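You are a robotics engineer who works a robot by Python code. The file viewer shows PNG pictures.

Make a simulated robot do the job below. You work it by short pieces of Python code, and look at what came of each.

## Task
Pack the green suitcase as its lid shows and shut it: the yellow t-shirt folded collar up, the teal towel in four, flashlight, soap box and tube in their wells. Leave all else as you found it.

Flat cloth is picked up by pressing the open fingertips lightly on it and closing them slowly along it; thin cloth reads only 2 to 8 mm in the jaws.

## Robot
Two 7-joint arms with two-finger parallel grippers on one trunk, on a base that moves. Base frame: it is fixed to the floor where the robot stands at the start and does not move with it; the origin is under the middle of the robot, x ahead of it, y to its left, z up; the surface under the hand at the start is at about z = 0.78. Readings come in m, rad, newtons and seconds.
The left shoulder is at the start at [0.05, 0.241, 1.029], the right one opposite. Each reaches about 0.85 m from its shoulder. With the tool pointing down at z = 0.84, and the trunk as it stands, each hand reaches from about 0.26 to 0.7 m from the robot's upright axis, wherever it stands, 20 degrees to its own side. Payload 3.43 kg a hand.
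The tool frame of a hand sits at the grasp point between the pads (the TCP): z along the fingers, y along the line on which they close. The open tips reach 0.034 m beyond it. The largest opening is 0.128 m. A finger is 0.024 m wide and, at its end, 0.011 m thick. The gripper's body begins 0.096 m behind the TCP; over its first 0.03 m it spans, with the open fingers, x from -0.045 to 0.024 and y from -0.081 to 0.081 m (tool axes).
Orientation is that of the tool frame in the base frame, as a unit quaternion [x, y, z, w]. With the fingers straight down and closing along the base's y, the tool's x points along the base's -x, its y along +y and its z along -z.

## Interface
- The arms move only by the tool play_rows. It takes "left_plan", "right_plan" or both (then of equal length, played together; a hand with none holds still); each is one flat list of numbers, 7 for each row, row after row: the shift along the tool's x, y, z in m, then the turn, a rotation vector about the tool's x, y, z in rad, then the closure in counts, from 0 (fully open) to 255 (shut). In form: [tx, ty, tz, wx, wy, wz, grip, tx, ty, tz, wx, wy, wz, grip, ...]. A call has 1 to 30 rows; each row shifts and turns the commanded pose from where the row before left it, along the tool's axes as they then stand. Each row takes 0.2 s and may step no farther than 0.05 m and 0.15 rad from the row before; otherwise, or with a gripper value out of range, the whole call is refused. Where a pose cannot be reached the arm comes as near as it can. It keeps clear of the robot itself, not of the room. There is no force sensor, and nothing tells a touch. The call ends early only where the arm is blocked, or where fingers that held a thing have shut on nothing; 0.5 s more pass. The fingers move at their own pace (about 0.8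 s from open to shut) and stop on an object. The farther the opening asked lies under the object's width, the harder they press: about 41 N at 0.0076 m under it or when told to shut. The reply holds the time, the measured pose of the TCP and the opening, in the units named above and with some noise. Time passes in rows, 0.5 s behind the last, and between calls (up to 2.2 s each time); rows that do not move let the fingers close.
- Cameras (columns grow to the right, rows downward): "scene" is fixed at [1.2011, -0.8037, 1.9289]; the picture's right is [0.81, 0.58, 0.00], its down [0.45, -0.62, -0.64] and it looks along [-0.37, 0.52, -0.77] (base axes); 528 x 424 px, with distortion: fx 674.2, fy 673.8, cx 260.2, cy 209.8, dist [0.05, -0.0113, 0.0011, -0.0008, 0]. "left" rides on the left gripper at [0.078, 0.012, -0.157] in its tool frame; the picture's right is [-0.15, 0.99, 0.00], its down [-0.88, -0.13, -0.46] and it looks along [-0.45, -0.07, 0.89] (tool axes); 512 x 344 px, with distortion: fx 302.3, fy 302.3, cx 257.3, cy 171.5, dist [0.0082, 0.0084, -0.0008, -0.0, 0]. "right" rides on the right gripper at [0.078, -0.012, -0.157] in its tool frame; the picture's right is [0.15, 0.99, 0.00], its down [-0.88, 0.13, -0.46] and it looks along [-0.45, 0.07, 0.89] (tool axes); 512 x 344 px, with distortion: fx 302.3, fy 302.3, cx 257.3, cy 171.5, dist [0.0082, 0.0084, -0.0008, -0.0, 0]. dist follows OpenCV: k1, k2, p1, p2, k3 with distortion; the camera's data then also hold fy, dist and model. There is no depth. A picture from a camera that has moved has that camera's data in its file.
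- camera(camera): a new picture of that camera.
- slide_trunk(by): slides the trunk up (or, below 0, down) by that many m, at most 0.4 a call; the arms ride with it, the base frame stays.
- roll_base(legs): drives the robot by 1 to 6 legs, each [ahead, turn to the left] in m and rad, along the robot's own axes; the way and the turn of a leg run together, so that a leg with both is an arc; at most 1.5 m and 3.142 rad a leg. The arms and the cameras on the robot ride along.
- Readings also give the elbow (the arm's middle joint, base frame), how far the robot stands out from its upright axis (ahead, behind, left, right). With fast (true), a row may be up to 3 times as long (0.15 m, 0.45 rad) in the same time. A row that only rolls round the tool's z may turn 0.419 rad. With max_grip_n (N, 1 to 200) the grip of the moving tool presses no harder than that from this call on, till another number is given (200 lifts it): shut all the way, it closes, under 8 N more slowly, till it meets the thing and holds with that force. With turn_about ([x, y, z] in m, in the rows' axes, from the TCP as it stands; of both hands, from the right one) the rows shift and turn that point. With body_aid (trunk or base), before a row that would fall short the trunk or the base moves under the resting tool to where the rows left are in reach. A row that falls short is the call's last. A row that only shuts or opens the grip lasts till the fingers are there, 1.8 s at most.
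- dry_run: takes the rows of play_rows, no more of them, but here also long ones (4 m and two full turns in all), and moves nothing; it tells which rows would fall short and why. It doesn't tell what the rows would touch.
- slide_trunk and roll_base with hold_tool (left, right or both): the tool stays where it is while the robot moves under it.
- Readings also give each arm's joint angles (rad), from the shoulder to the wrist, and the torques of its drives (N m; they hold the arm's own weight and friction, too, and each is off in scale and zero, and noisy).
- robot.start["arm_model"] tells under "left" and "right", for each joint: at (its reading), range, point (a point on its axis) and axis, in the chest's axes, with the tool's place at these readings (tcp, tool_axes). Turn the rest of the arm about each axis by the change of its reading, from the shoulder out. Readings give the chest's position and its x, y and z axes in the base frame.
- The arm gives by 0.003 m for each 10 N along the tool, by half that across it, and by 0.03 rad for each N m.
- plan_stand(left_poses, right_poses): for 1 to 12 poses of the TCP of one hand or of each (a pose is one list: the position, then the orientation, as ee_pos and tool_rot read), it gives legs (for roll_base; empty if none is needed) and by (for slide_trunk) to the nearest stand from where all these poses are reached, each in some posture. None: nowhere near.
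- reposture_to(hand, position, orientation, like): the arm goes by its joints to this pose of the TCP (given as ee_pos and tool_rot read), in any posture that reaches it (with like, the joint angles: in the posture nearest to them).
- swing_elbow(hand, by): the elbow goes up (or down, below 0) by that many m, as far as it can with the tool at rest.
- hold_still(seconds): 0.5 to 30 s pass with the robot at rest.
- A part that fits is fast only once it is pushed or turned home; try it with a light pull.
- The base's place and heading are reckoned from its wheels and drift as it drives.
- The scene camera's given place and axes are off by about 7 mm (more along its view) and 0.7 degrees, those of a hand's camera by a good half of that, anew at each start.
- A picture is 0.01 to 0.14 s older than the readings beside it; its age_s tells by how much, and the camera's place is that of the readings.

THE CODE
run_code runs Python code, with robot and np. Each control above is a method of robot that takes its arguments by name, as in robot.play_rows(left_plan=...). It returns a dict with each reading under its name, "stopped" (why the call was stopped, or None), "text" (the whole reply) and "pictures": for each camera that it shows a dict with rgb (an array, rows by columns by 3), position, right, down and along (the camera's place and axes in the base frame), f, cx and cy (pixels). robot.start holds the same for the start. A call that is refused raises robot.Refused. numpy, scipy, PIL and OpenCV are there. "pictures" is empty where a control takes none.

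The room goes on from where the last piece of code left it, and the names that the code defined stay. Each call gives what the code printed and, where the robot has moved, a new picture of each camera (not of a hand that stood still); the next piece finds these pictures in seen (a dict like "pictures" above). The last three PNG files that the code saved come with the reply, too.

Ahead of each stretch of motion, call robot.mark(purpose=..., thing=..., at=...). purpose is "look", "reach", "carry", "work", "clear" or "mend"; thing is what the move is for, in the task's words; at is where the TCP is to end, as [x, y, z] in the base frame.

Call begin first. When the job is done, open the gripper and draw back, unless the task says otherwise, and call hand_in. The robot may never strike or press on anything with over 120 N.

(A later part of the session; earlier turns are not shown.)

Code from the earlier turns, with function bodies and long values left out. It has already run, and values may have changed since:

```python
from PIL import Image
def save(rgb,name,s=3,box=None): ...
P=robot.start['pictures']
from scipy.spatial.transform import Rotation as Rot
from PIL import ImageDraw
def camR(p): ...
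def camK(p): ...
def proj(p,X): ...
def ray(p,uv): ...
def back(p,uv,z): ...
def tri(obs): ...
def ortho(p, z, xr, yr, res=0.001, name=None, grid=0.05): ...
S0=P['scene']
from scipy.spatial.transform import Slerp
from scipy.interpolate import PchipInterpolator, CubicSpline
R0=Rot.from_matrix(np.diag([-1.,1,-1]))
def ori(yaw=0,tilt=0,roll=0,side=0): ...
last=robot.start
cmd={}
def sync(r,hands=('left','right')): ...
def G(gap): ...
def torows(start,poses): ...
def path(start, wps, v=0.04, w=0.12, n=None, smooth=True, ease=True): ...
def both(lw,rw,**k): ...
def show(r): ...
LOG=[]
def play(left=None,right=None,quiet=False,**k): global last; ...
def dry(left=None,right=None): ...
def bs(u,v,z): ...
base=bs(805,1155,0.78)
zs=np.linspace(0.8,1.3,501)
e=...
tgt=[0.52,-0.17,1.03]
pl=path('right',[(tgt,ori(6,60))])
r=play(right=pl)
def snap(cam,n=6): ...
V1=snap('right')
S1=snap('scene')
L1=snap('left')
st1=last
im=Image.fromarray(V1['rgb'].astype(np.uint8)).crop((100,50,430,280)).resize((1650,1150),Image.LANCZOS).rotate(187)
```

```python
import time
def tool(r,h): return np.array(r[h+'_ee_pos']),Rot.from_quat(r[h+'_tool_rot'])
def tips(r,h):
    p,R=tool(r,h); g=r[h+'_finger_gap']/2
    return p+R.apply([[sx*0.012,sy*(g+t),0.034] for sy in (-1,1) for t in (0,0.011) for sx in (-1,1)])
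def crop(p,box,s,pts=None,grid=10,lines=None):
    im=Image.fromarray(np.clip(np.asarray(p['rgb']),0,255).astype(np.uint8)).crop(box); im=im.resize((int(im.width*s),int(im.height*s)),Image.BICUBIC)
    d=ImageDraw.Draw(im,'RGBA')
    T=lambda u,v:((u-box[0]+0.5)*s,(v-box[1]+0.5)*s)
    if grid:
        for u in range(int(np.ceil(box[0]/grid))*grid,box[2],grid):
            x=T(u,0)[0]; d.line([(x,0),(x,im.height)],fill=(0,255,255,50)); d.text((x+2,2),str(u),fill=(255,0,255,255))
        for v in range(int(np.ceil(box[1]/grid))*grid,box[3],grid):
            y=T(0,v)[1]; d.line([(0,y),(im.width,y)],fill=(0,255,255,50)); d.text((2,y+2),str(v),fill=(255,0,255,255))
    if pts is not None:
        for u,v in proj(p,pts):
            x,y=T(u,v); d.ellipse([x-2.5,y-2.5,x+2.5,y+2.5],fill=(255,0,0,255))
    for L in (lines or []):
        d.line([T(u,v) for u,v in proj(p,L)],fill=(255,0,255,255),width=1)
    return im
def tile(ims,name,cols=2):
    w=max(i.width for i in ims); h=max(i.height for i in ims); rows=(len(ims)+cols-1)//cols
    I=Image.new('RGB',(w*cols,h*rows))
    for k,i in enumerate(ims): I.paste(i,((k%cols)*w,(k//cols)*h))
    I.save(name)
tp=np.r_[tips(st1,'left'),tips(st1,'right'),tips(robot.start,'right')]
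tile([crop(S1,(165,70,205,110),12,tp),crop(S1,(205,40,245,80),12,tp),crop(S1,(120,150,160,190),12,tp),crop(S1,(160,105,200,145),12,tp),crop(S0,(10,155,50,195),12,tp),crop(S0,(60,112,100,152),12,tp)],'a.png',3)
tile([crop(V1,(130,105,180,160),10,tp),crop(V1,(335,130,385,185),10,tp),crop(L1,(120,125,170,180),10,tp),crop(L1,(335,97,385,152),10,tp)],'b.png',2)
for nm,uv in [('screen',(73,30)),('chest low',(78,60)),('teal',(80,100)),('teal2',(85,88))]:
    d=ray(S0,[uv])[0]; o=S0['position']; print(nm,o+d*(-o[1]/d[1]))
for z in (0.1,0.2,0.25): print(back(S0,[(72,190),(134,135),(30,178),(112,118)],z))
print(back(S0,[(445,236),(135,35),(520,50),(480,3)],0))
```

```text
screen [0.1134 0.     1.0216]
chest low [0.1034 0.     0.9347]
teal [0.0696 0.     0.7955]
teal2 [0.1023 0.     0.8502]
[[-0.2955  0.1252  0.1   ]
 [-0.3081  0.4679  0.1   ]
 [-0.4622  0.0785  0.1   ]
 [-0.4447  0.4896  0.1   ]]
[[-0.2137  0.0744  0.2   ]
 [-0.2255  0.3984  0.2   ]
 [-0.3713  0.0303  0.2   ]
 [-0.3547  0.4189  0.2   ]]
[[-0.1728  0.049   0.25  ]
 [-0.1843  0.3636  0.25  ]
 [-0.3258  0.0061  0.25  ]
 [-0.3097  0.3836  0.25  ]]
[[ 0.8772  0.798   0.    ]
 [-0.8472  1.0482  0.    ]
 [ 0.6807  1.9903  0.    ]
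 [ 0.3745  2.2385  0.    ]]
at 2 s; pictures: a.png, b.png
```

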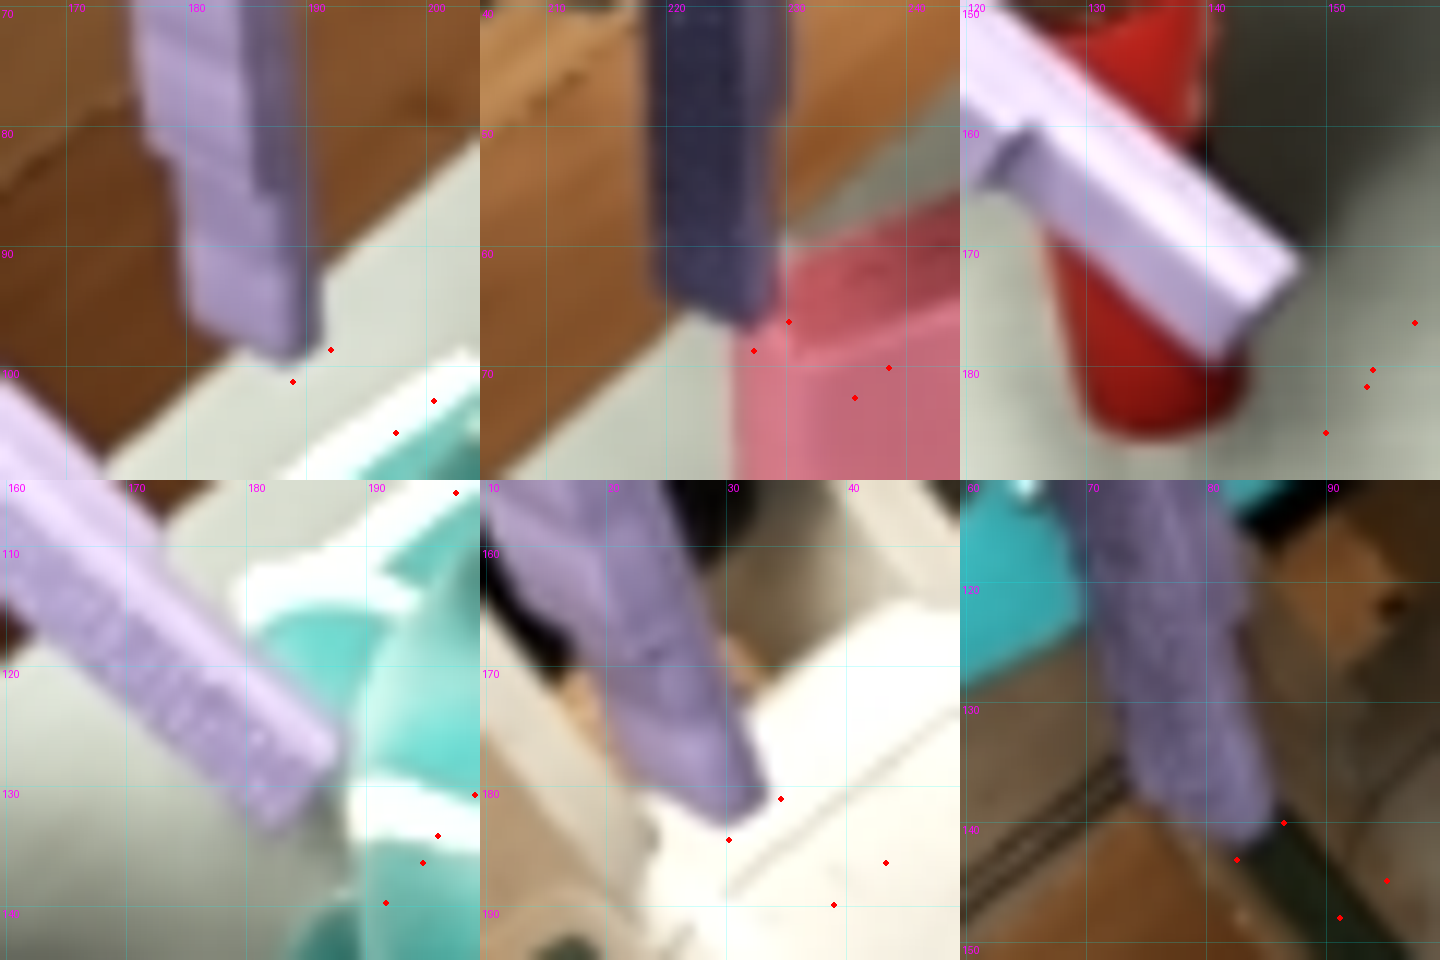

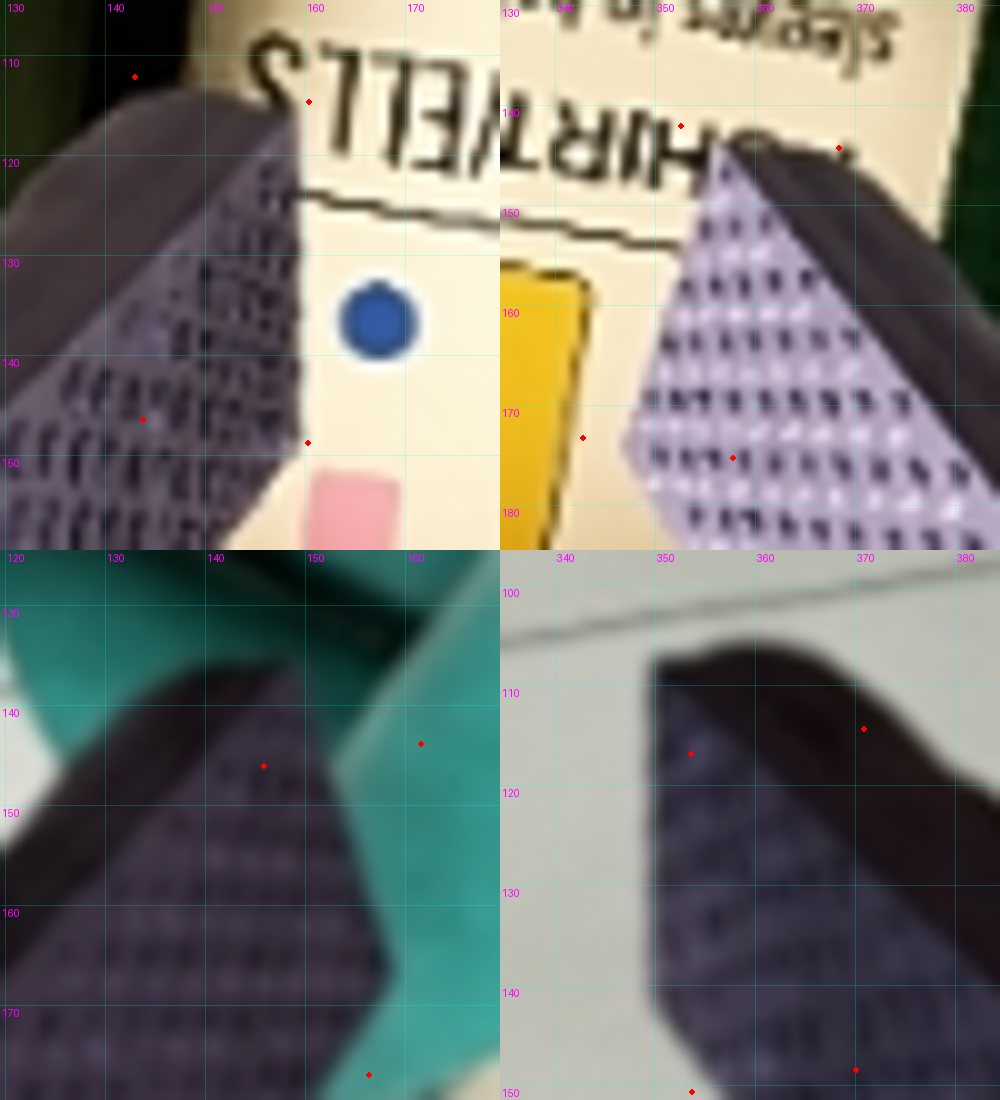

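```python
crop(S1,(120,240,320,410),8).save('a.png')
crop(V1,(85,0,245,90),9).save('b.png')
tile([crop(S1,(270,105,330,155),9),crop(S1,(455,60,515,110),9),crop(S1,(205,185,265,235),9),crop(S1,(0,225,100,315),5.2),crop(S1,(365,100,425,160),7.5),crop(S1,(385,135,455,200),7)],'c.png',3)
```

```text
at 2 s; pictures: a.png, b.png, c.png
```

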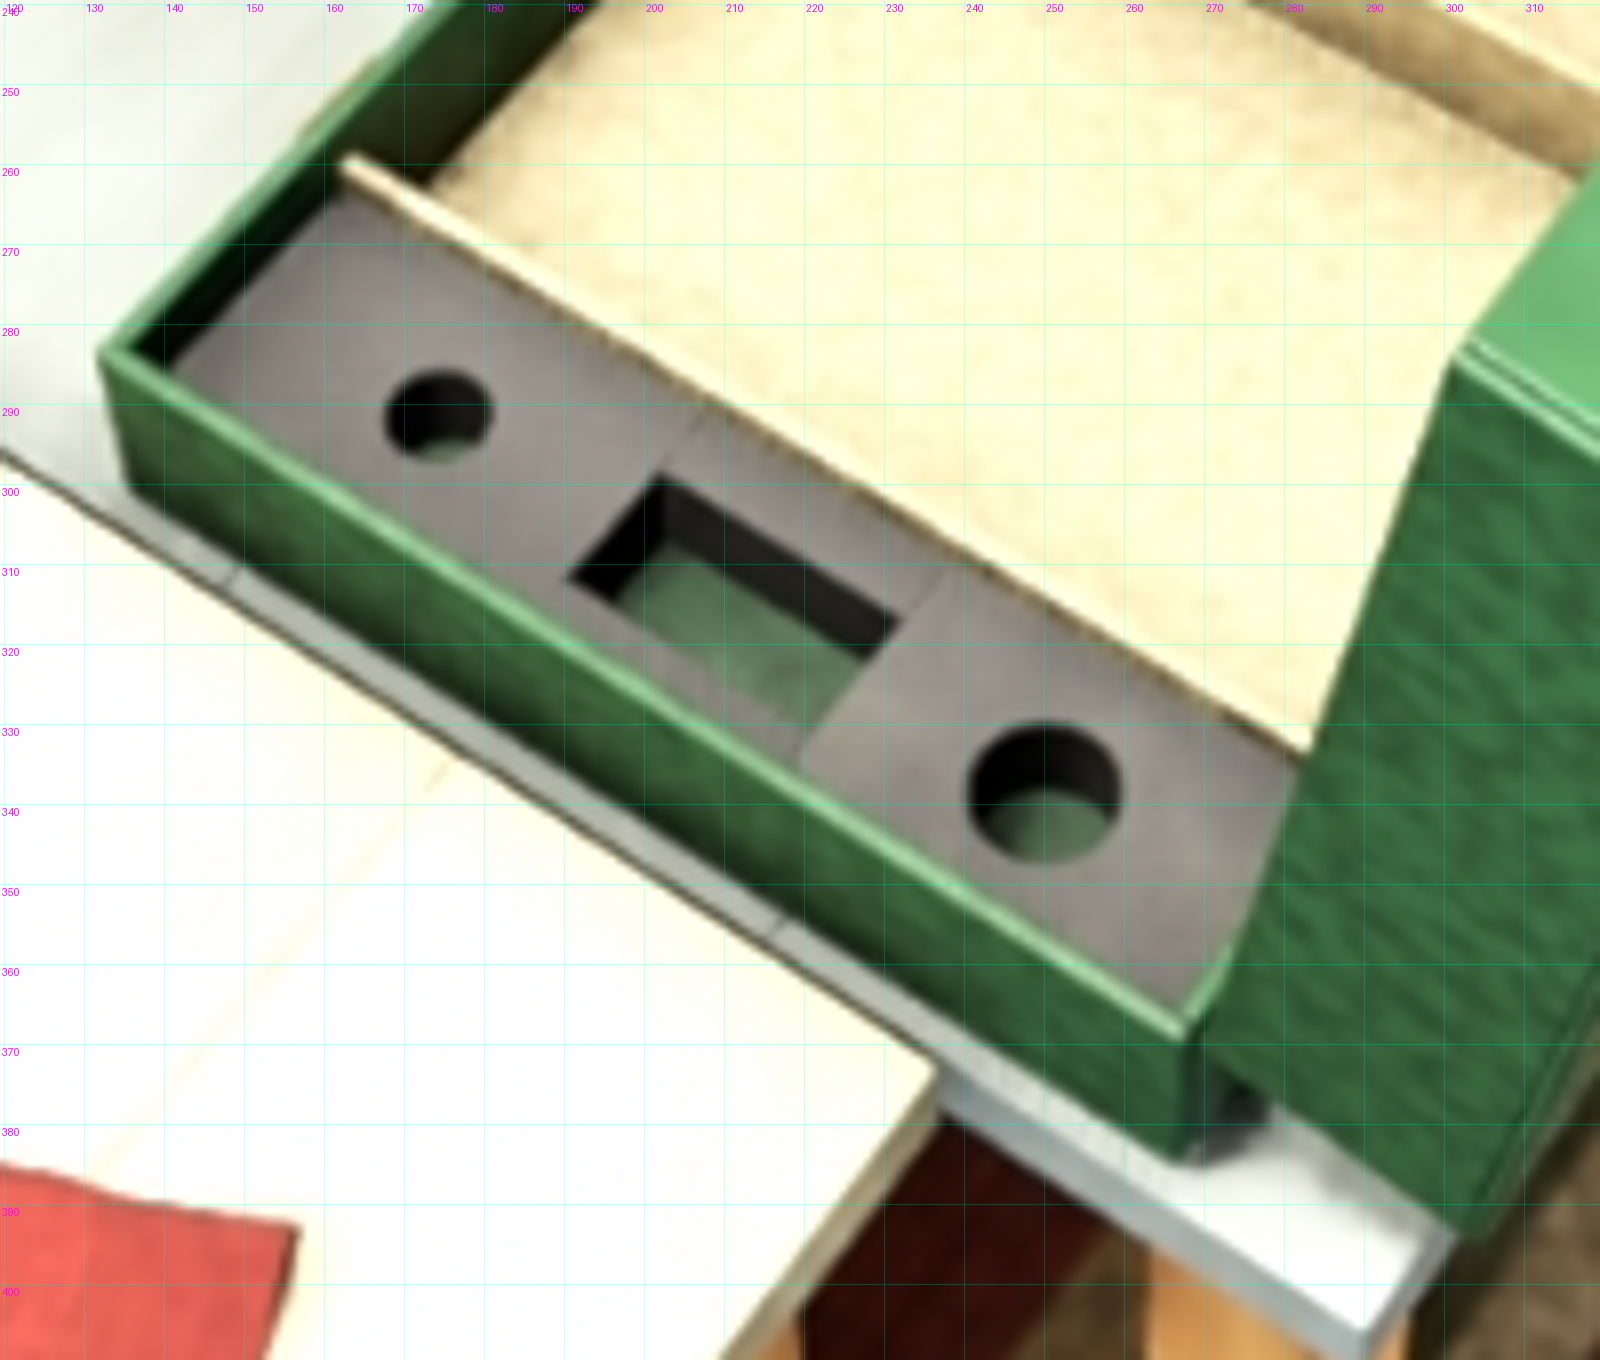

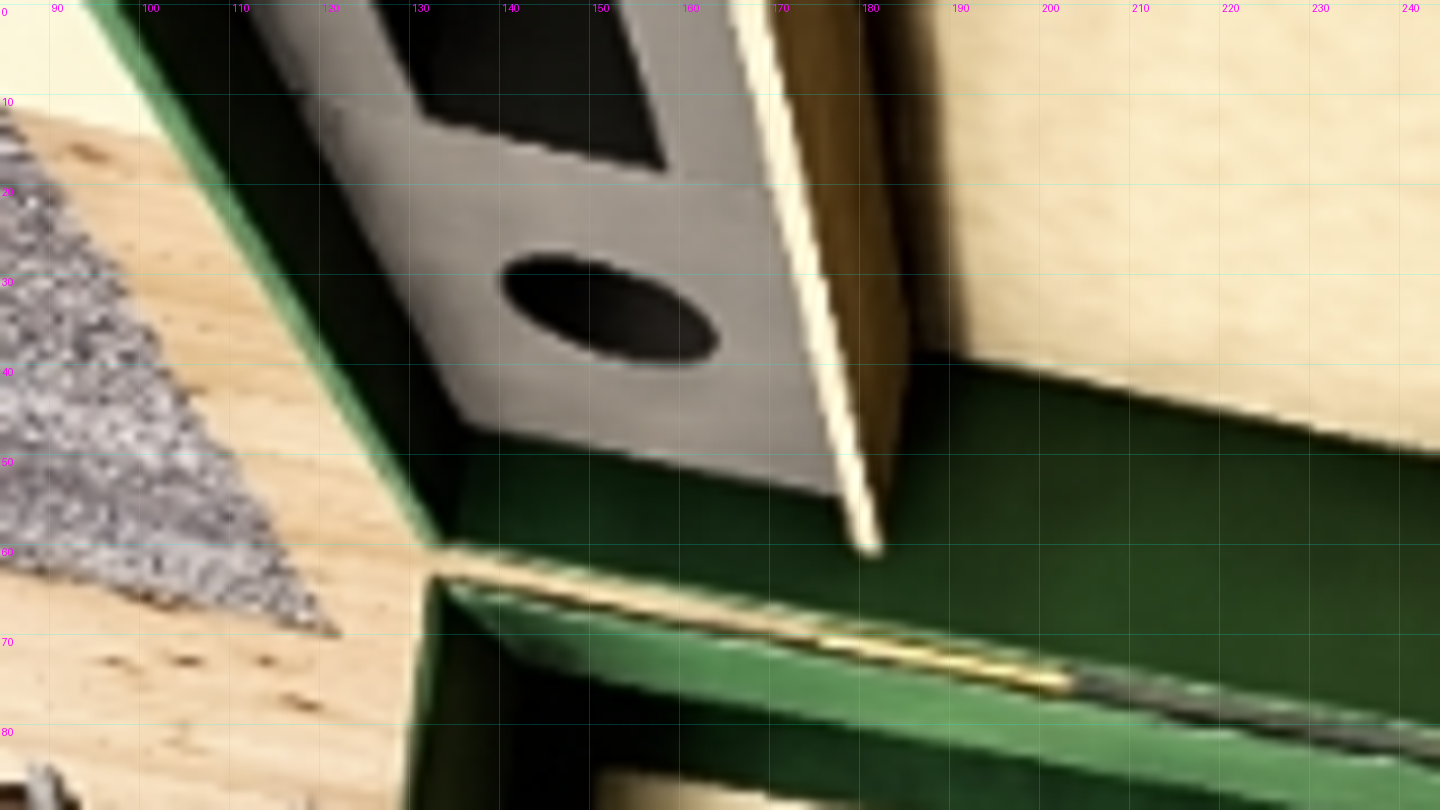

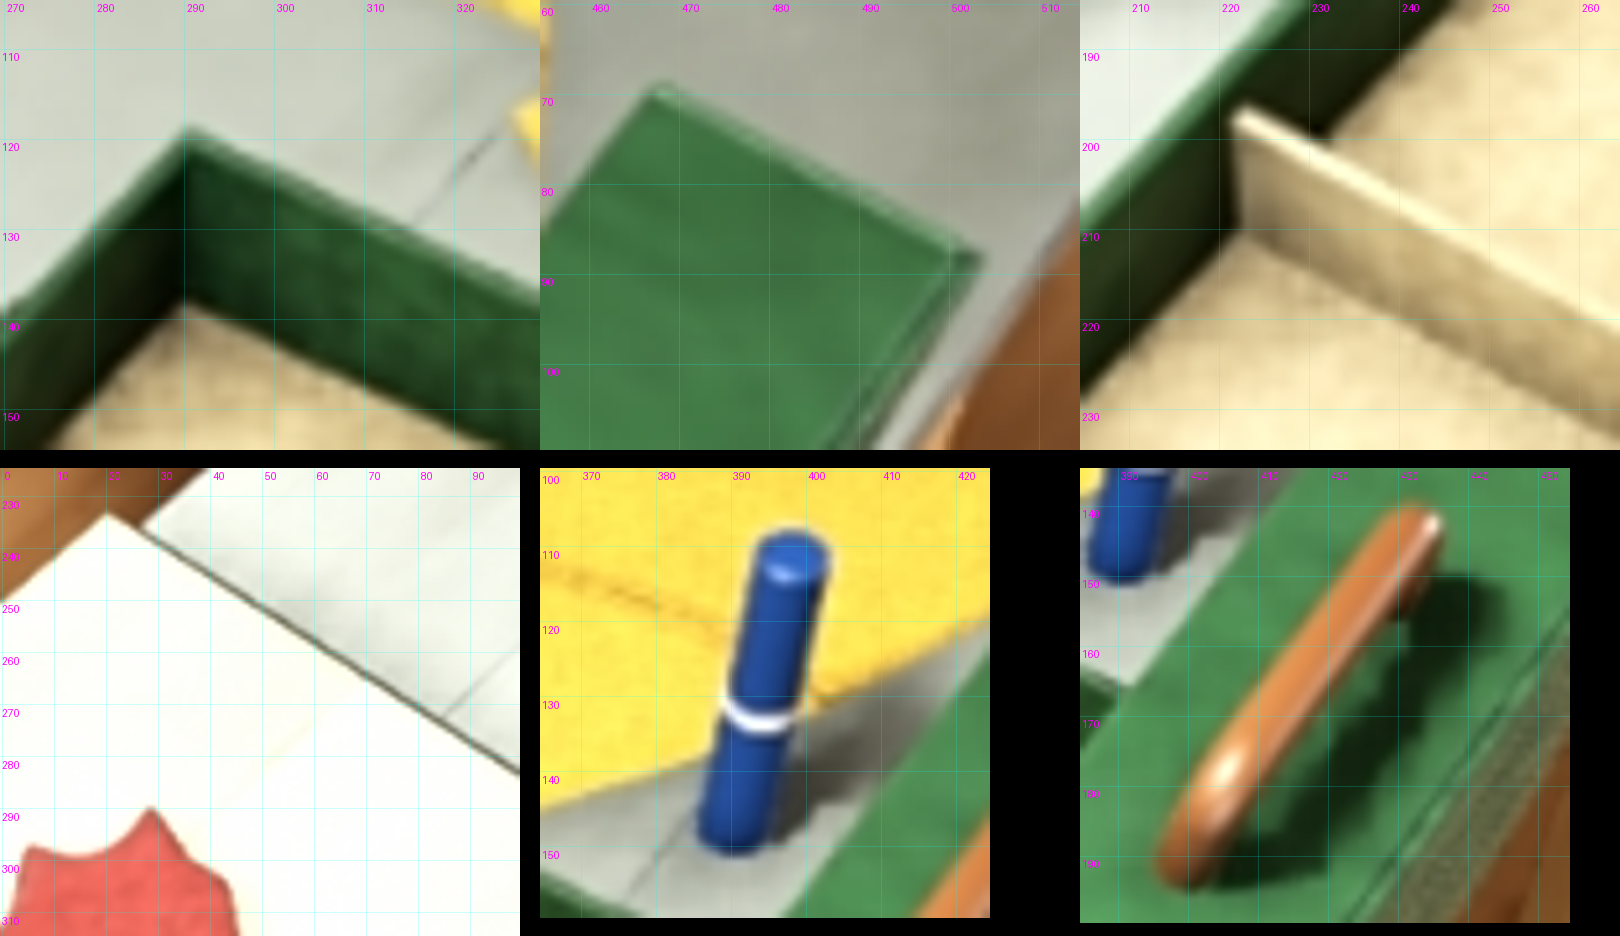

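```python
Rs=P['right']
tile([crop(V1,(270,55,330,105),9),crop(V1,(385,70,445,125),8.2),crop(V1,(355,230,415,280),9),crop(V1,(90,205,150,255),9),crop(V1,(220,232,290,272),7.7),crop(V1,(462,75,512,150),6)],'a.png',3)
tile([crop(Rs,(150,20,210,70),9),crop(Rs,(150,150,210,200),9),crop(Rs,(5,100,105,160),5.4),crop(Rs,(350,120,445,200),5.6),crop(Rs,(160,225,220,275),9)],'b.png',3)
tile([crop(L1,(255,190,375,250),6.5),crop(L1,(370,0,512,80),5.5),crop(L1,(0,40,110,130),5),crop(L1,(260,40,330,140),4.5)],'c.png',2)
```

```text
at 2 s; pictures: a.png, b.png, c.png
```

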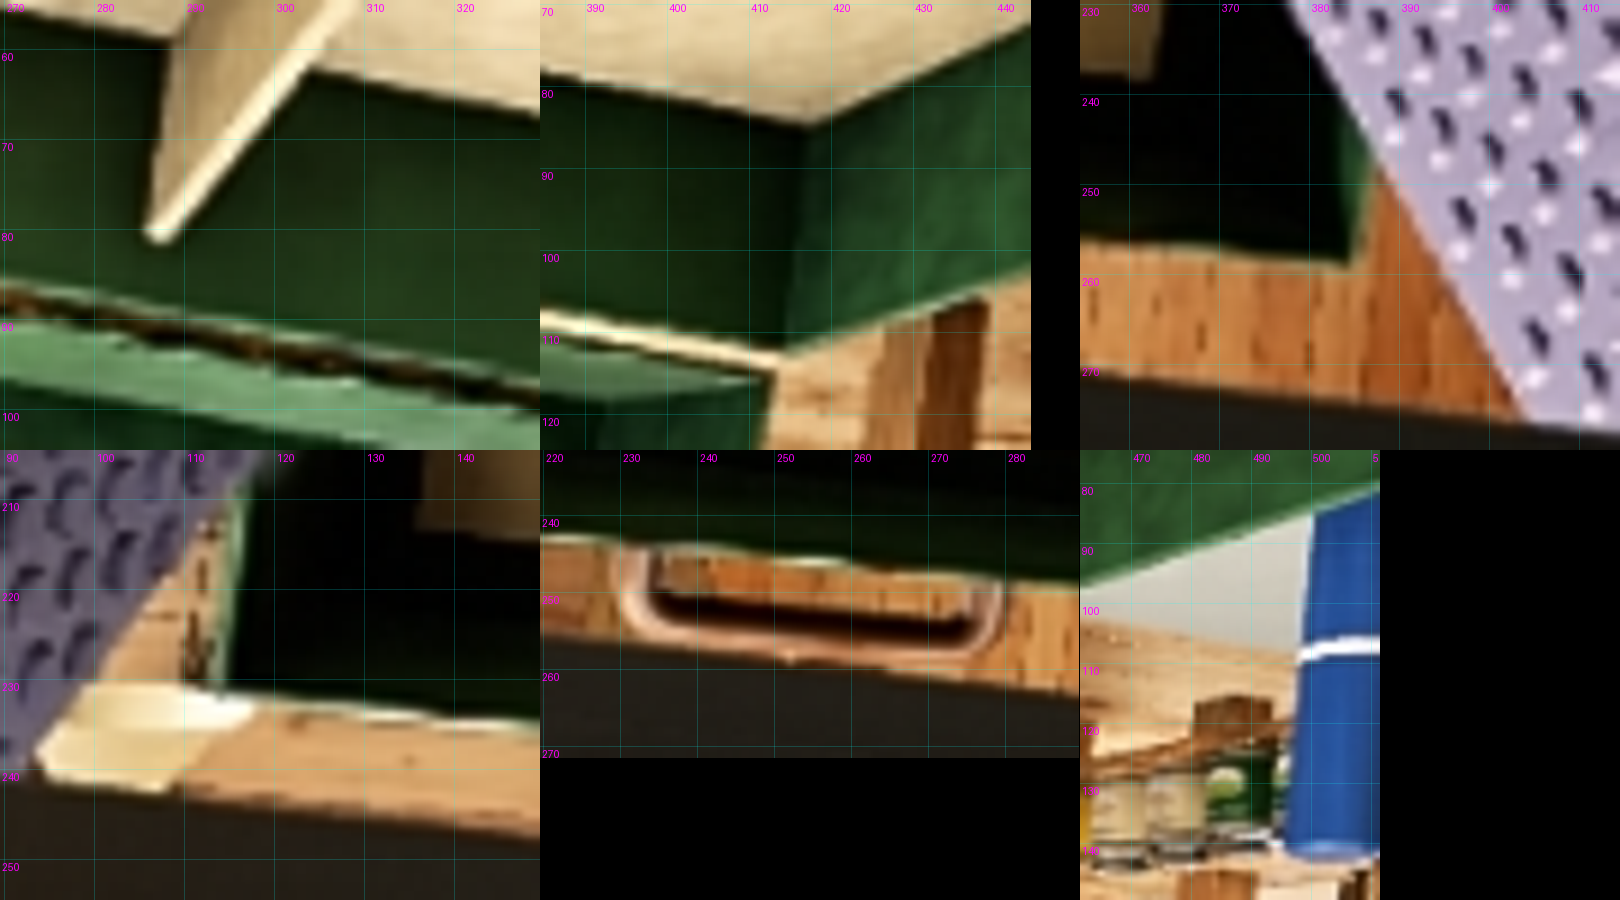

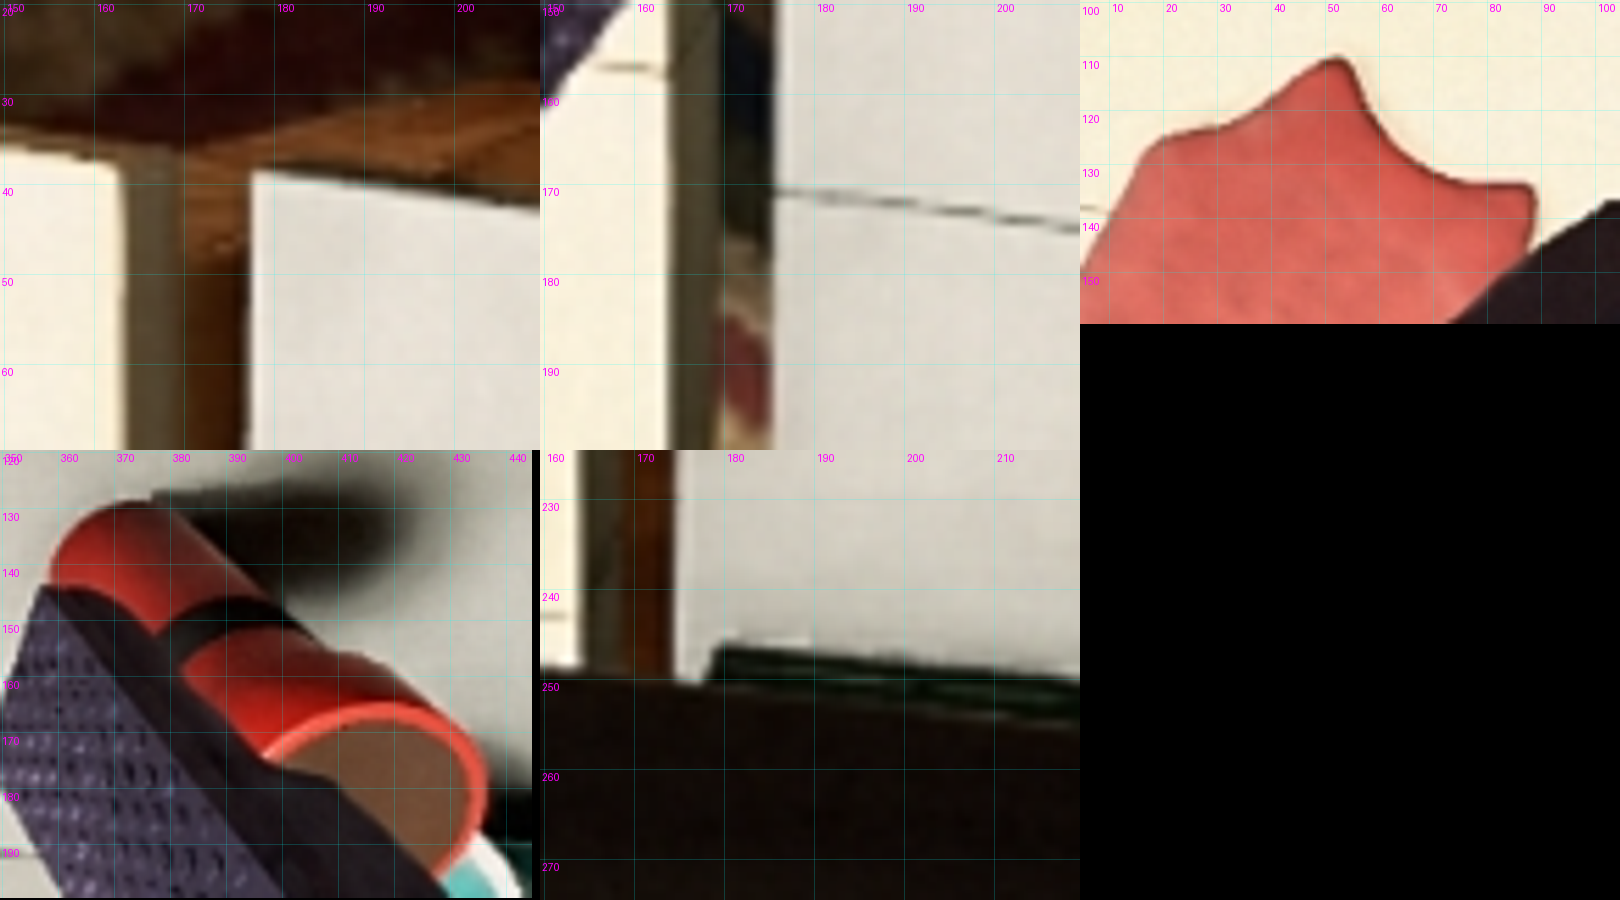

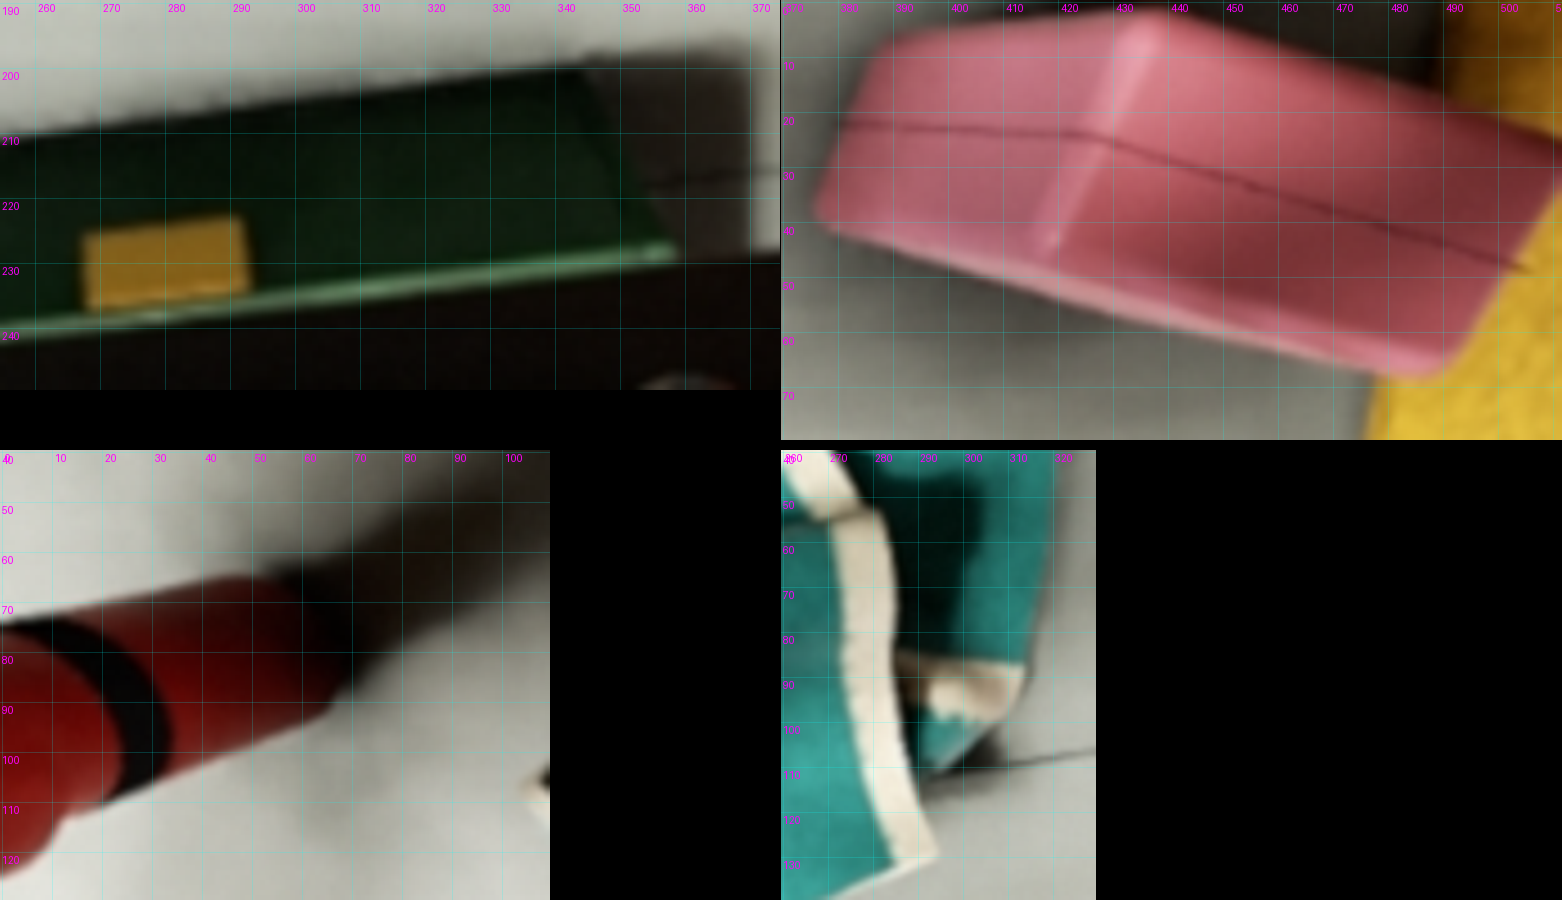

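```python
from scipy.optimize import least_squares
def corr(p,d):
    # d: shift in camera axes (3), turn in camera axes (3)
    R=camR(p); q=dict(p); q['position']=np.array(p['position'])+R.T@d[:3]
    R2=(R.T@Rot.from_rotvec(d[3:]).as_matrix()).T
    q['right'],q['down'],q['along']=R2; return q
views={'S':(S1,'scene'),'V1':(V1,'right'),'Rs':(Rs,'right'),'L1':(L1,'left')}
names=['zt','x0','y0','yaw','Lx','Ly','H','w','zf','d1','d2','zd','zw','wy','wx1','wx2','wx3','sl','sw','gap','tip']
x0=dict(zt=0.78,x0=0.6,y0=-0.355,yaw=0,Lx=0.32,Ly=0.565,H=0.06,w=0.005,zf=0.006,d1=0.29,d2=0.08,zd=0.045,zw=0.035,wy=0.04,wx1=0.065,wx2=0.16,wx3=0.255,sl=0.037,sw=0.018,gap=0,tip=0)
free={'lidR':[('S',(301,284)),('V1',(113.2,231.6))],'lidL':[('S',(467,68.5)),('V1',(385.3,259))],
'side':[('S',(20,233)),('Rs',(162.8,38))],'sock1':[('S',(28.5,290)),('Rs',(88,134.5))],'sock2':[('S',(5,297.5)),('Rs',(52.3,110.2))],
'ftop':[('S',(129.7,145.3)),('Rs',(416,182.5))],'towA':[('S',(232,116.2)),('L1',(294.5,130.5))]}
f0=np.concatenate([tri([(views[v][0],uv) for v,uv in o])[0] for o in free.values()])
def C(m,x,y,z): 
    c,s=np.cos(m['yaw']),np.sin(m['yaw']); return np.array([m['x0']+c*x-s*y,m['y0']+s*x+c*y,m['zt']+z])
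sc_t=[(st1,'left',-1,(-9.2,-5.5)),(st1,'left',1,(-8.7,-5.2)),(st1,'right',-1,(-9.4,-5.2)),(st1,'right',1,(-9.3,-5.2)),(robot.start,'right',-1,(-9.2,-5.8)),(robot.start,'right',1,(-9.0,-5.7))]
def res(x,verbose=False):
    D={'scene':x[:6],'right':x[6:12],'left':x[12:18]}; m=dict(zip(names,x[18:18+len(names)])); F=x[18+len(names):].reshape(-1,3)
    cam={k:corr(p,D[c]) for k,(p,c) in views.items()}; out=[]
    def ob(v,X,uv,s=0.6,nm=''):
        e=proj(cam[v],X)[0]-np.array(uv); out.extend(e/s)
        if verbose: print(nm,v,uv,np.round(e,1))
    for r,h,sy,sh in sc_t:
        p,R=tool(r,h); X=p+R.apply([0,sy*0.0696,0.034]); ob('S',p+R.apply([0,sy*(0.0696+m['gap']),0.034+m['tip']]),proj(S1,X)[0]+sh,0.5,'tip')
    for v,h,L in [('V1','right',[(158.7,116),(159.7,149.9),(356.2,143.6),(346.5,174.2)]),('L1','left',[(149,135.6),(159,166.5),(349.4,107.2),(349.5,141)])]:
        p,R=tool(st1,h)
        for (sx,sy),uv in zip([(1,-1),(-1,-1),(1,1),(-1,1)],L): ob(v,p+R.apply([sx*0.012,sy*(0.0641+m['gap']),0.034+m['tip']]),uv,0.7,'tip')
    Lx,Ly,H,w=m['Lx'],m['Ly'],m['H'],m['w']
    for v,X,uv in [('S',(0,Ly,H),(290.5,118.4)),('L1',(0,Ly,H),(358.5,227.5)),('L1',(0,Ly,0),(343.5,199.5)),('S',(0,0,H),(131.6,283.3)),('S',(0,0,0),(135.8,301.2)),('Rs',(0,0,0),(179,245.7)),
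        ('S',(Lx,0,H),(267.2,369.6)),('V1',(Lx,0,H),(132,60.3)),('S',(Lx,0,0),(266.8,385.2)),('V1',(Lx,Ly,H),(414.3,113)),('S',(w,Ly-w,m['zf']),(290.2,138)),('V1',(Lx-w,Ly-w,m['zf']),(417.3,84.5)),
        ('S',(w,m['d1'],m['zd']),(222.2,197.2)),('V1',(Lx-w,m['d1'],m['zd']),(287.2,80.8)),('S',(w,m['d2'],m['zd']),(162.7,259.3)),('V1',(Lx-w,m['d2'],m['zd']),(181,60.8)),
        ('S',(m['wx3'],m['wy'],m['zw']),(250,338.6)),('V1',(m['wx3'],m['wy'],m['zw']),(152.2,34)),('S',(m['wx1'],m['wy'],m['zw']),(174.4,291.5)),
        ('S',(m['wx2']+m['sl'],m['wy']+m['sw'],m['zw']),(232.4,317)),('V1',(m['wx2']+m['sl'],m['wy']+m['sw'],m['zw']),(158.7,18.6)),('S',(m['wx2']+m['sl'],m['wy']-m['sw'],m['zw']),(219.8,332)),('V1',(m['wx2']+m['sl'],m['wy']-m['sw'],m['zw']),(131.8,12.2)),
        ('S',(m['wx2']-m['sl'],m['wy']+m['sw'],m['zw']),(202,298.3)),('S',(m['wx2']-m['sl'],m['wy']-m['sw'],m['zw']),(190,311.7))]:
        ob(v,C(m,*X),uv,0.6,'case')
    for (k,o),X in zip(free.items(),F):
        for v,uv in o: ob(v,X,uv,1.0,k)
    out.extend(D['scene']/np.array([.005,.005,.01,.009,.009,.009]))
    for c in ('right','left'): out.extend(D[c]/np.array([.003,.003,.005,.006,.006,.006]))
    out.extend([(m['zt']-0.78)/0.005,m['gap']/0.002,m['tip']/0.001,(m['w']-0.005)/0.002])
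    return np.array(out)
sol=least_squares(res,np.r_[np.zeros(18),[x0[k] for k in names],f0],x_scale=0.01,loss='soft_l1')
res(sol.x,True)
DC={'scene':sol.x[:6],'right':sol.x[6:12],'left':sol.x[12:18]}; M=dict(zip(names,sol.x[18:18+len(names)])); FP=dict(zip(free,sol.x[18+len(names):].reshape(-1,3)))
sd=np.sqrt(np.diag(np.linalg.inv(sol.jac.T@sol.jac)))
print(DC); print({k:(round(v,4),round(s,4)) for (k,v),s in zip(M.items(),sd[18:])}); print(FP)
```

```text
tip S [185.5873  96.6155] [-0.   0.5]
tip S [224.2723  64.2604] [-0.1 -0. ]
tip S [144.2855 175.8276] [-0.1 -0. ]
tip S [186.0484 130.0768] [ 0.2 -0.3]
tip S [ 27.6042 179.6488] [-0.1  0.2]
tip S [ 79.8284 138.3119] [ 0.4 -0.2]
tip V1 (158.7, 116) [ 0.7 -0.7]
tip V1 (159.7, 149.9) [-0.4 -0.2]
tip V1 (356.2, 143.6) [0.1 0. ]
tip V1 (346.5, 174.2) [-0.4  0.9]
tip L1 (149, 135.6) [-0.1 -0.7]
tip L1 (159, 166.5) [0.5 1. ]
tip L1 (349.4, 107.2) [-0.1 -0.7]
tip L1 (349.5, 141) [-0.1  0.9]
case S (290.5, 118.4) [0.1 0.1]
case L1 (358.5, 227.5) [-0.5  0.2]
case L1 (343.5, 199.5) [ 0.6 -0.4]
case S (131.6, 283.3) [-0.2  0.2]
case S (135.8, 301.2) [-0.  -0.2]
case Rs (179, 245.7) [0.5 0.2]
case S (267.2, 369.6) [ 0.1 -0. ]
case V1 (132, 60.3) [-0.2  0.1]
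case S (266.8, 385.2) [-0.1  0.2]
case V1 (414.3, 113) [ 0.4 -0. ]
case S (290.2, 138) [-0.1  0.1]
case V1 (417.3, 84.5) [-0.1  0.1]
case S (222.2, 197.2) [ 0.1 -0.2]
case V1 (287.2, 80.8) [-0.2  0.1]
case S (162.7, 259.3) [-0.   0.1]
case V1 (181, 60.8) [ 0.1 -0.2]
case S (250, 338.6) [0.1 0.1]
case V1 (152.2, 34) [-0.  -0.2]
case S (174.4, 291.5) [-0.1  0.1]
case S (232.4, 317) [-0.  -0.1]
case V1 (158.7, 18.6) [ 0.1 -0.2]
case S (219.8, 332) [ 0.8 -0.8]
case V1 (131.8, 12.2) [-0.3  0.3]
case S (202, 298.3) [-0.1 -0.1]
case S (190, 311.7) [-0.   0.3]
lidR S (301, 284) [-0.1  0.1]
lidR V1 (113.2, 231.6) [0.1 0.1]
lidL S (467, 68.5) [-0.  -0.1]
lidL V1 (385.3, 259) [-0.1 -0.1]
side S (20, 233) [-0.1  0. ]
side Rs (162.8, 38) [0. 0.]
sock1 S (28.5, 290) [-0.3  0. ]
sock1 Rs (88, 134.5) [0.2 0.1]
sock2 S (5, 297.5) [-0.4  0. ]
sock2 Rs (52.3, 110.2) [0.2 0.1]
ftop S (129.7, 145.3) [ 0.4 -0.8]
ftop Rs (416, 182.5) [-0.3 -0.1]
towA S (232, 116.2) [-0.3  0.1]
towA L1 (294.5, 130.5) [0.1 0.1]
{'scene': array([ 0.0041, -0.0009, -0.0109, -0.0087,  0.0112, -0.0015]), 'right': array([-0.0007, -0.0009,  0.0019, -0.0002, -0.0009, -0.0016]), 'left': array([ 0.0042,  0.0053,  0.0056, -0.001 ,  0.0062, -0.    ])}
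{'zt': (np.float64(0.7809), np.float64(0.0018)), 'x0': (np.float64(0.6033), np.float64(0.0012)), 'y0': (np.float64(-0.3579), np.float64(0.001)), 'yaw': (np.float64(0.0126), np.float64(0.0023)), 'Lx': (np.float64(0.3145), np.float64(0.0013)), 'Ly': (np.float64(0.564), np.float64(0.0018)), 'H': (np.float64(0.0632), np.float64(0.0013)), 'w': (np.float64(0.0048), np.float64(0.0012)), 'zf': (np.float64(0.0052), np.float64(0.002)), 'd1': (np.float64(0.2853), np.float64(0.0015)), 'd2': (np.float64(0.0848), np.float64(0.001)), 'zd': (np.float64(0.0482), np.float64(0.0016)), 'zw': (np.float64(0.0381), np.float64(0.0014)), 'wy': (np.float64(0.0436), np.float64(0.0007)), 'wx1': (np.float64(0.0671), np.float64(0.0015)), 'wx2': (np.float64(0.1567), np.float64(0.0011)), 'wx3': (np.float64(0.2471), np.float64(0.0014)), 'sl': (np.float64(0.0363), np.float64(0.0007)), 'sw': (np.float64(0.0186), np.float64(0.0005)), 'gap': (np.float64(0.0008), np.float64(0.0004)), 'tip': (np.float64(-0.0004), np.float64(0.0009))}
{'lidR': array([ 0.9666, -0.3531,  1.1584]), 'lidL': array([0.9582, 0.211 , 1.1581]), 'side': array([ 0.304 , -0.3802,  0.8004]), 'sock1': array([ 0.4258, -0.4685,  0.8021]), 'sock2': array([ 0.4014, -0.5063,  0.8018]), 'ftop': array([ 0.3872, -0.1125,  0.8943]), 'towA': array([0.4693, 0.1432, 0.8298])}
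at 2 s; pictures: none, as the robot has not moved
```

```python
_snap=snap
def snap(cam,n=5):
    p=_snap(cam,n); q=corr(p,DC[cam]); q['raw']=p; q['cam']=cam; return q
Sc=corr(S1,DC['scene']); Lc=corr(L1,DC['left']); Rc=corr(Rs,DC['right']); Vc=corr(V1,DC['right']); S0c=corr(S0,DC['scene'])
ZT=0.781
ortho(Sc,ZT+0.003,(0.25,1.0),(0.15,0.92),0.0006,'o.png')
print('wells',[C(M,M[k],M['wy'],M['zw']) for k in ('wx1','wx2','wx3')])
print('case',[C(M,a,b,M['H']) for a,b in [(0,0),(0,M['Ly']),(M['Lx'],0),(M['Lx'],M['Ly'])]])
print('shirt bay',C(M,M['Lx']/2,(M['d1']+M['Ly'])/2,0),'towel bay',C(M,M['Lx']/2,(M['d1']+M['d2'])/2,0))
tile([crop(Sc,(215,45,270,105),12),crop(Sc,(150,90,245,190),7.2)],'a.png')
```

```text
wells [array([ 0.6699, -0.3135,  0.819 ]), array([ 0.7595, -0.3124,  0.819 ]), array([ 0.8499, -0.3113,  0.819 ])]
case [array([ 0.6033, -0.3579,  0.8441]), array([0.5962, 0.206 , 0.8441]), array([ 0.9178, -0.354 ,  0.8441]), array([0.9107, 0.21  , 0.8441])]
shirt bay [0.7552 0.0687 0.7809] towel bay [ 0.7582 -0.1709  0.7809]
at 2 s; pictures: o.png, a.png
```

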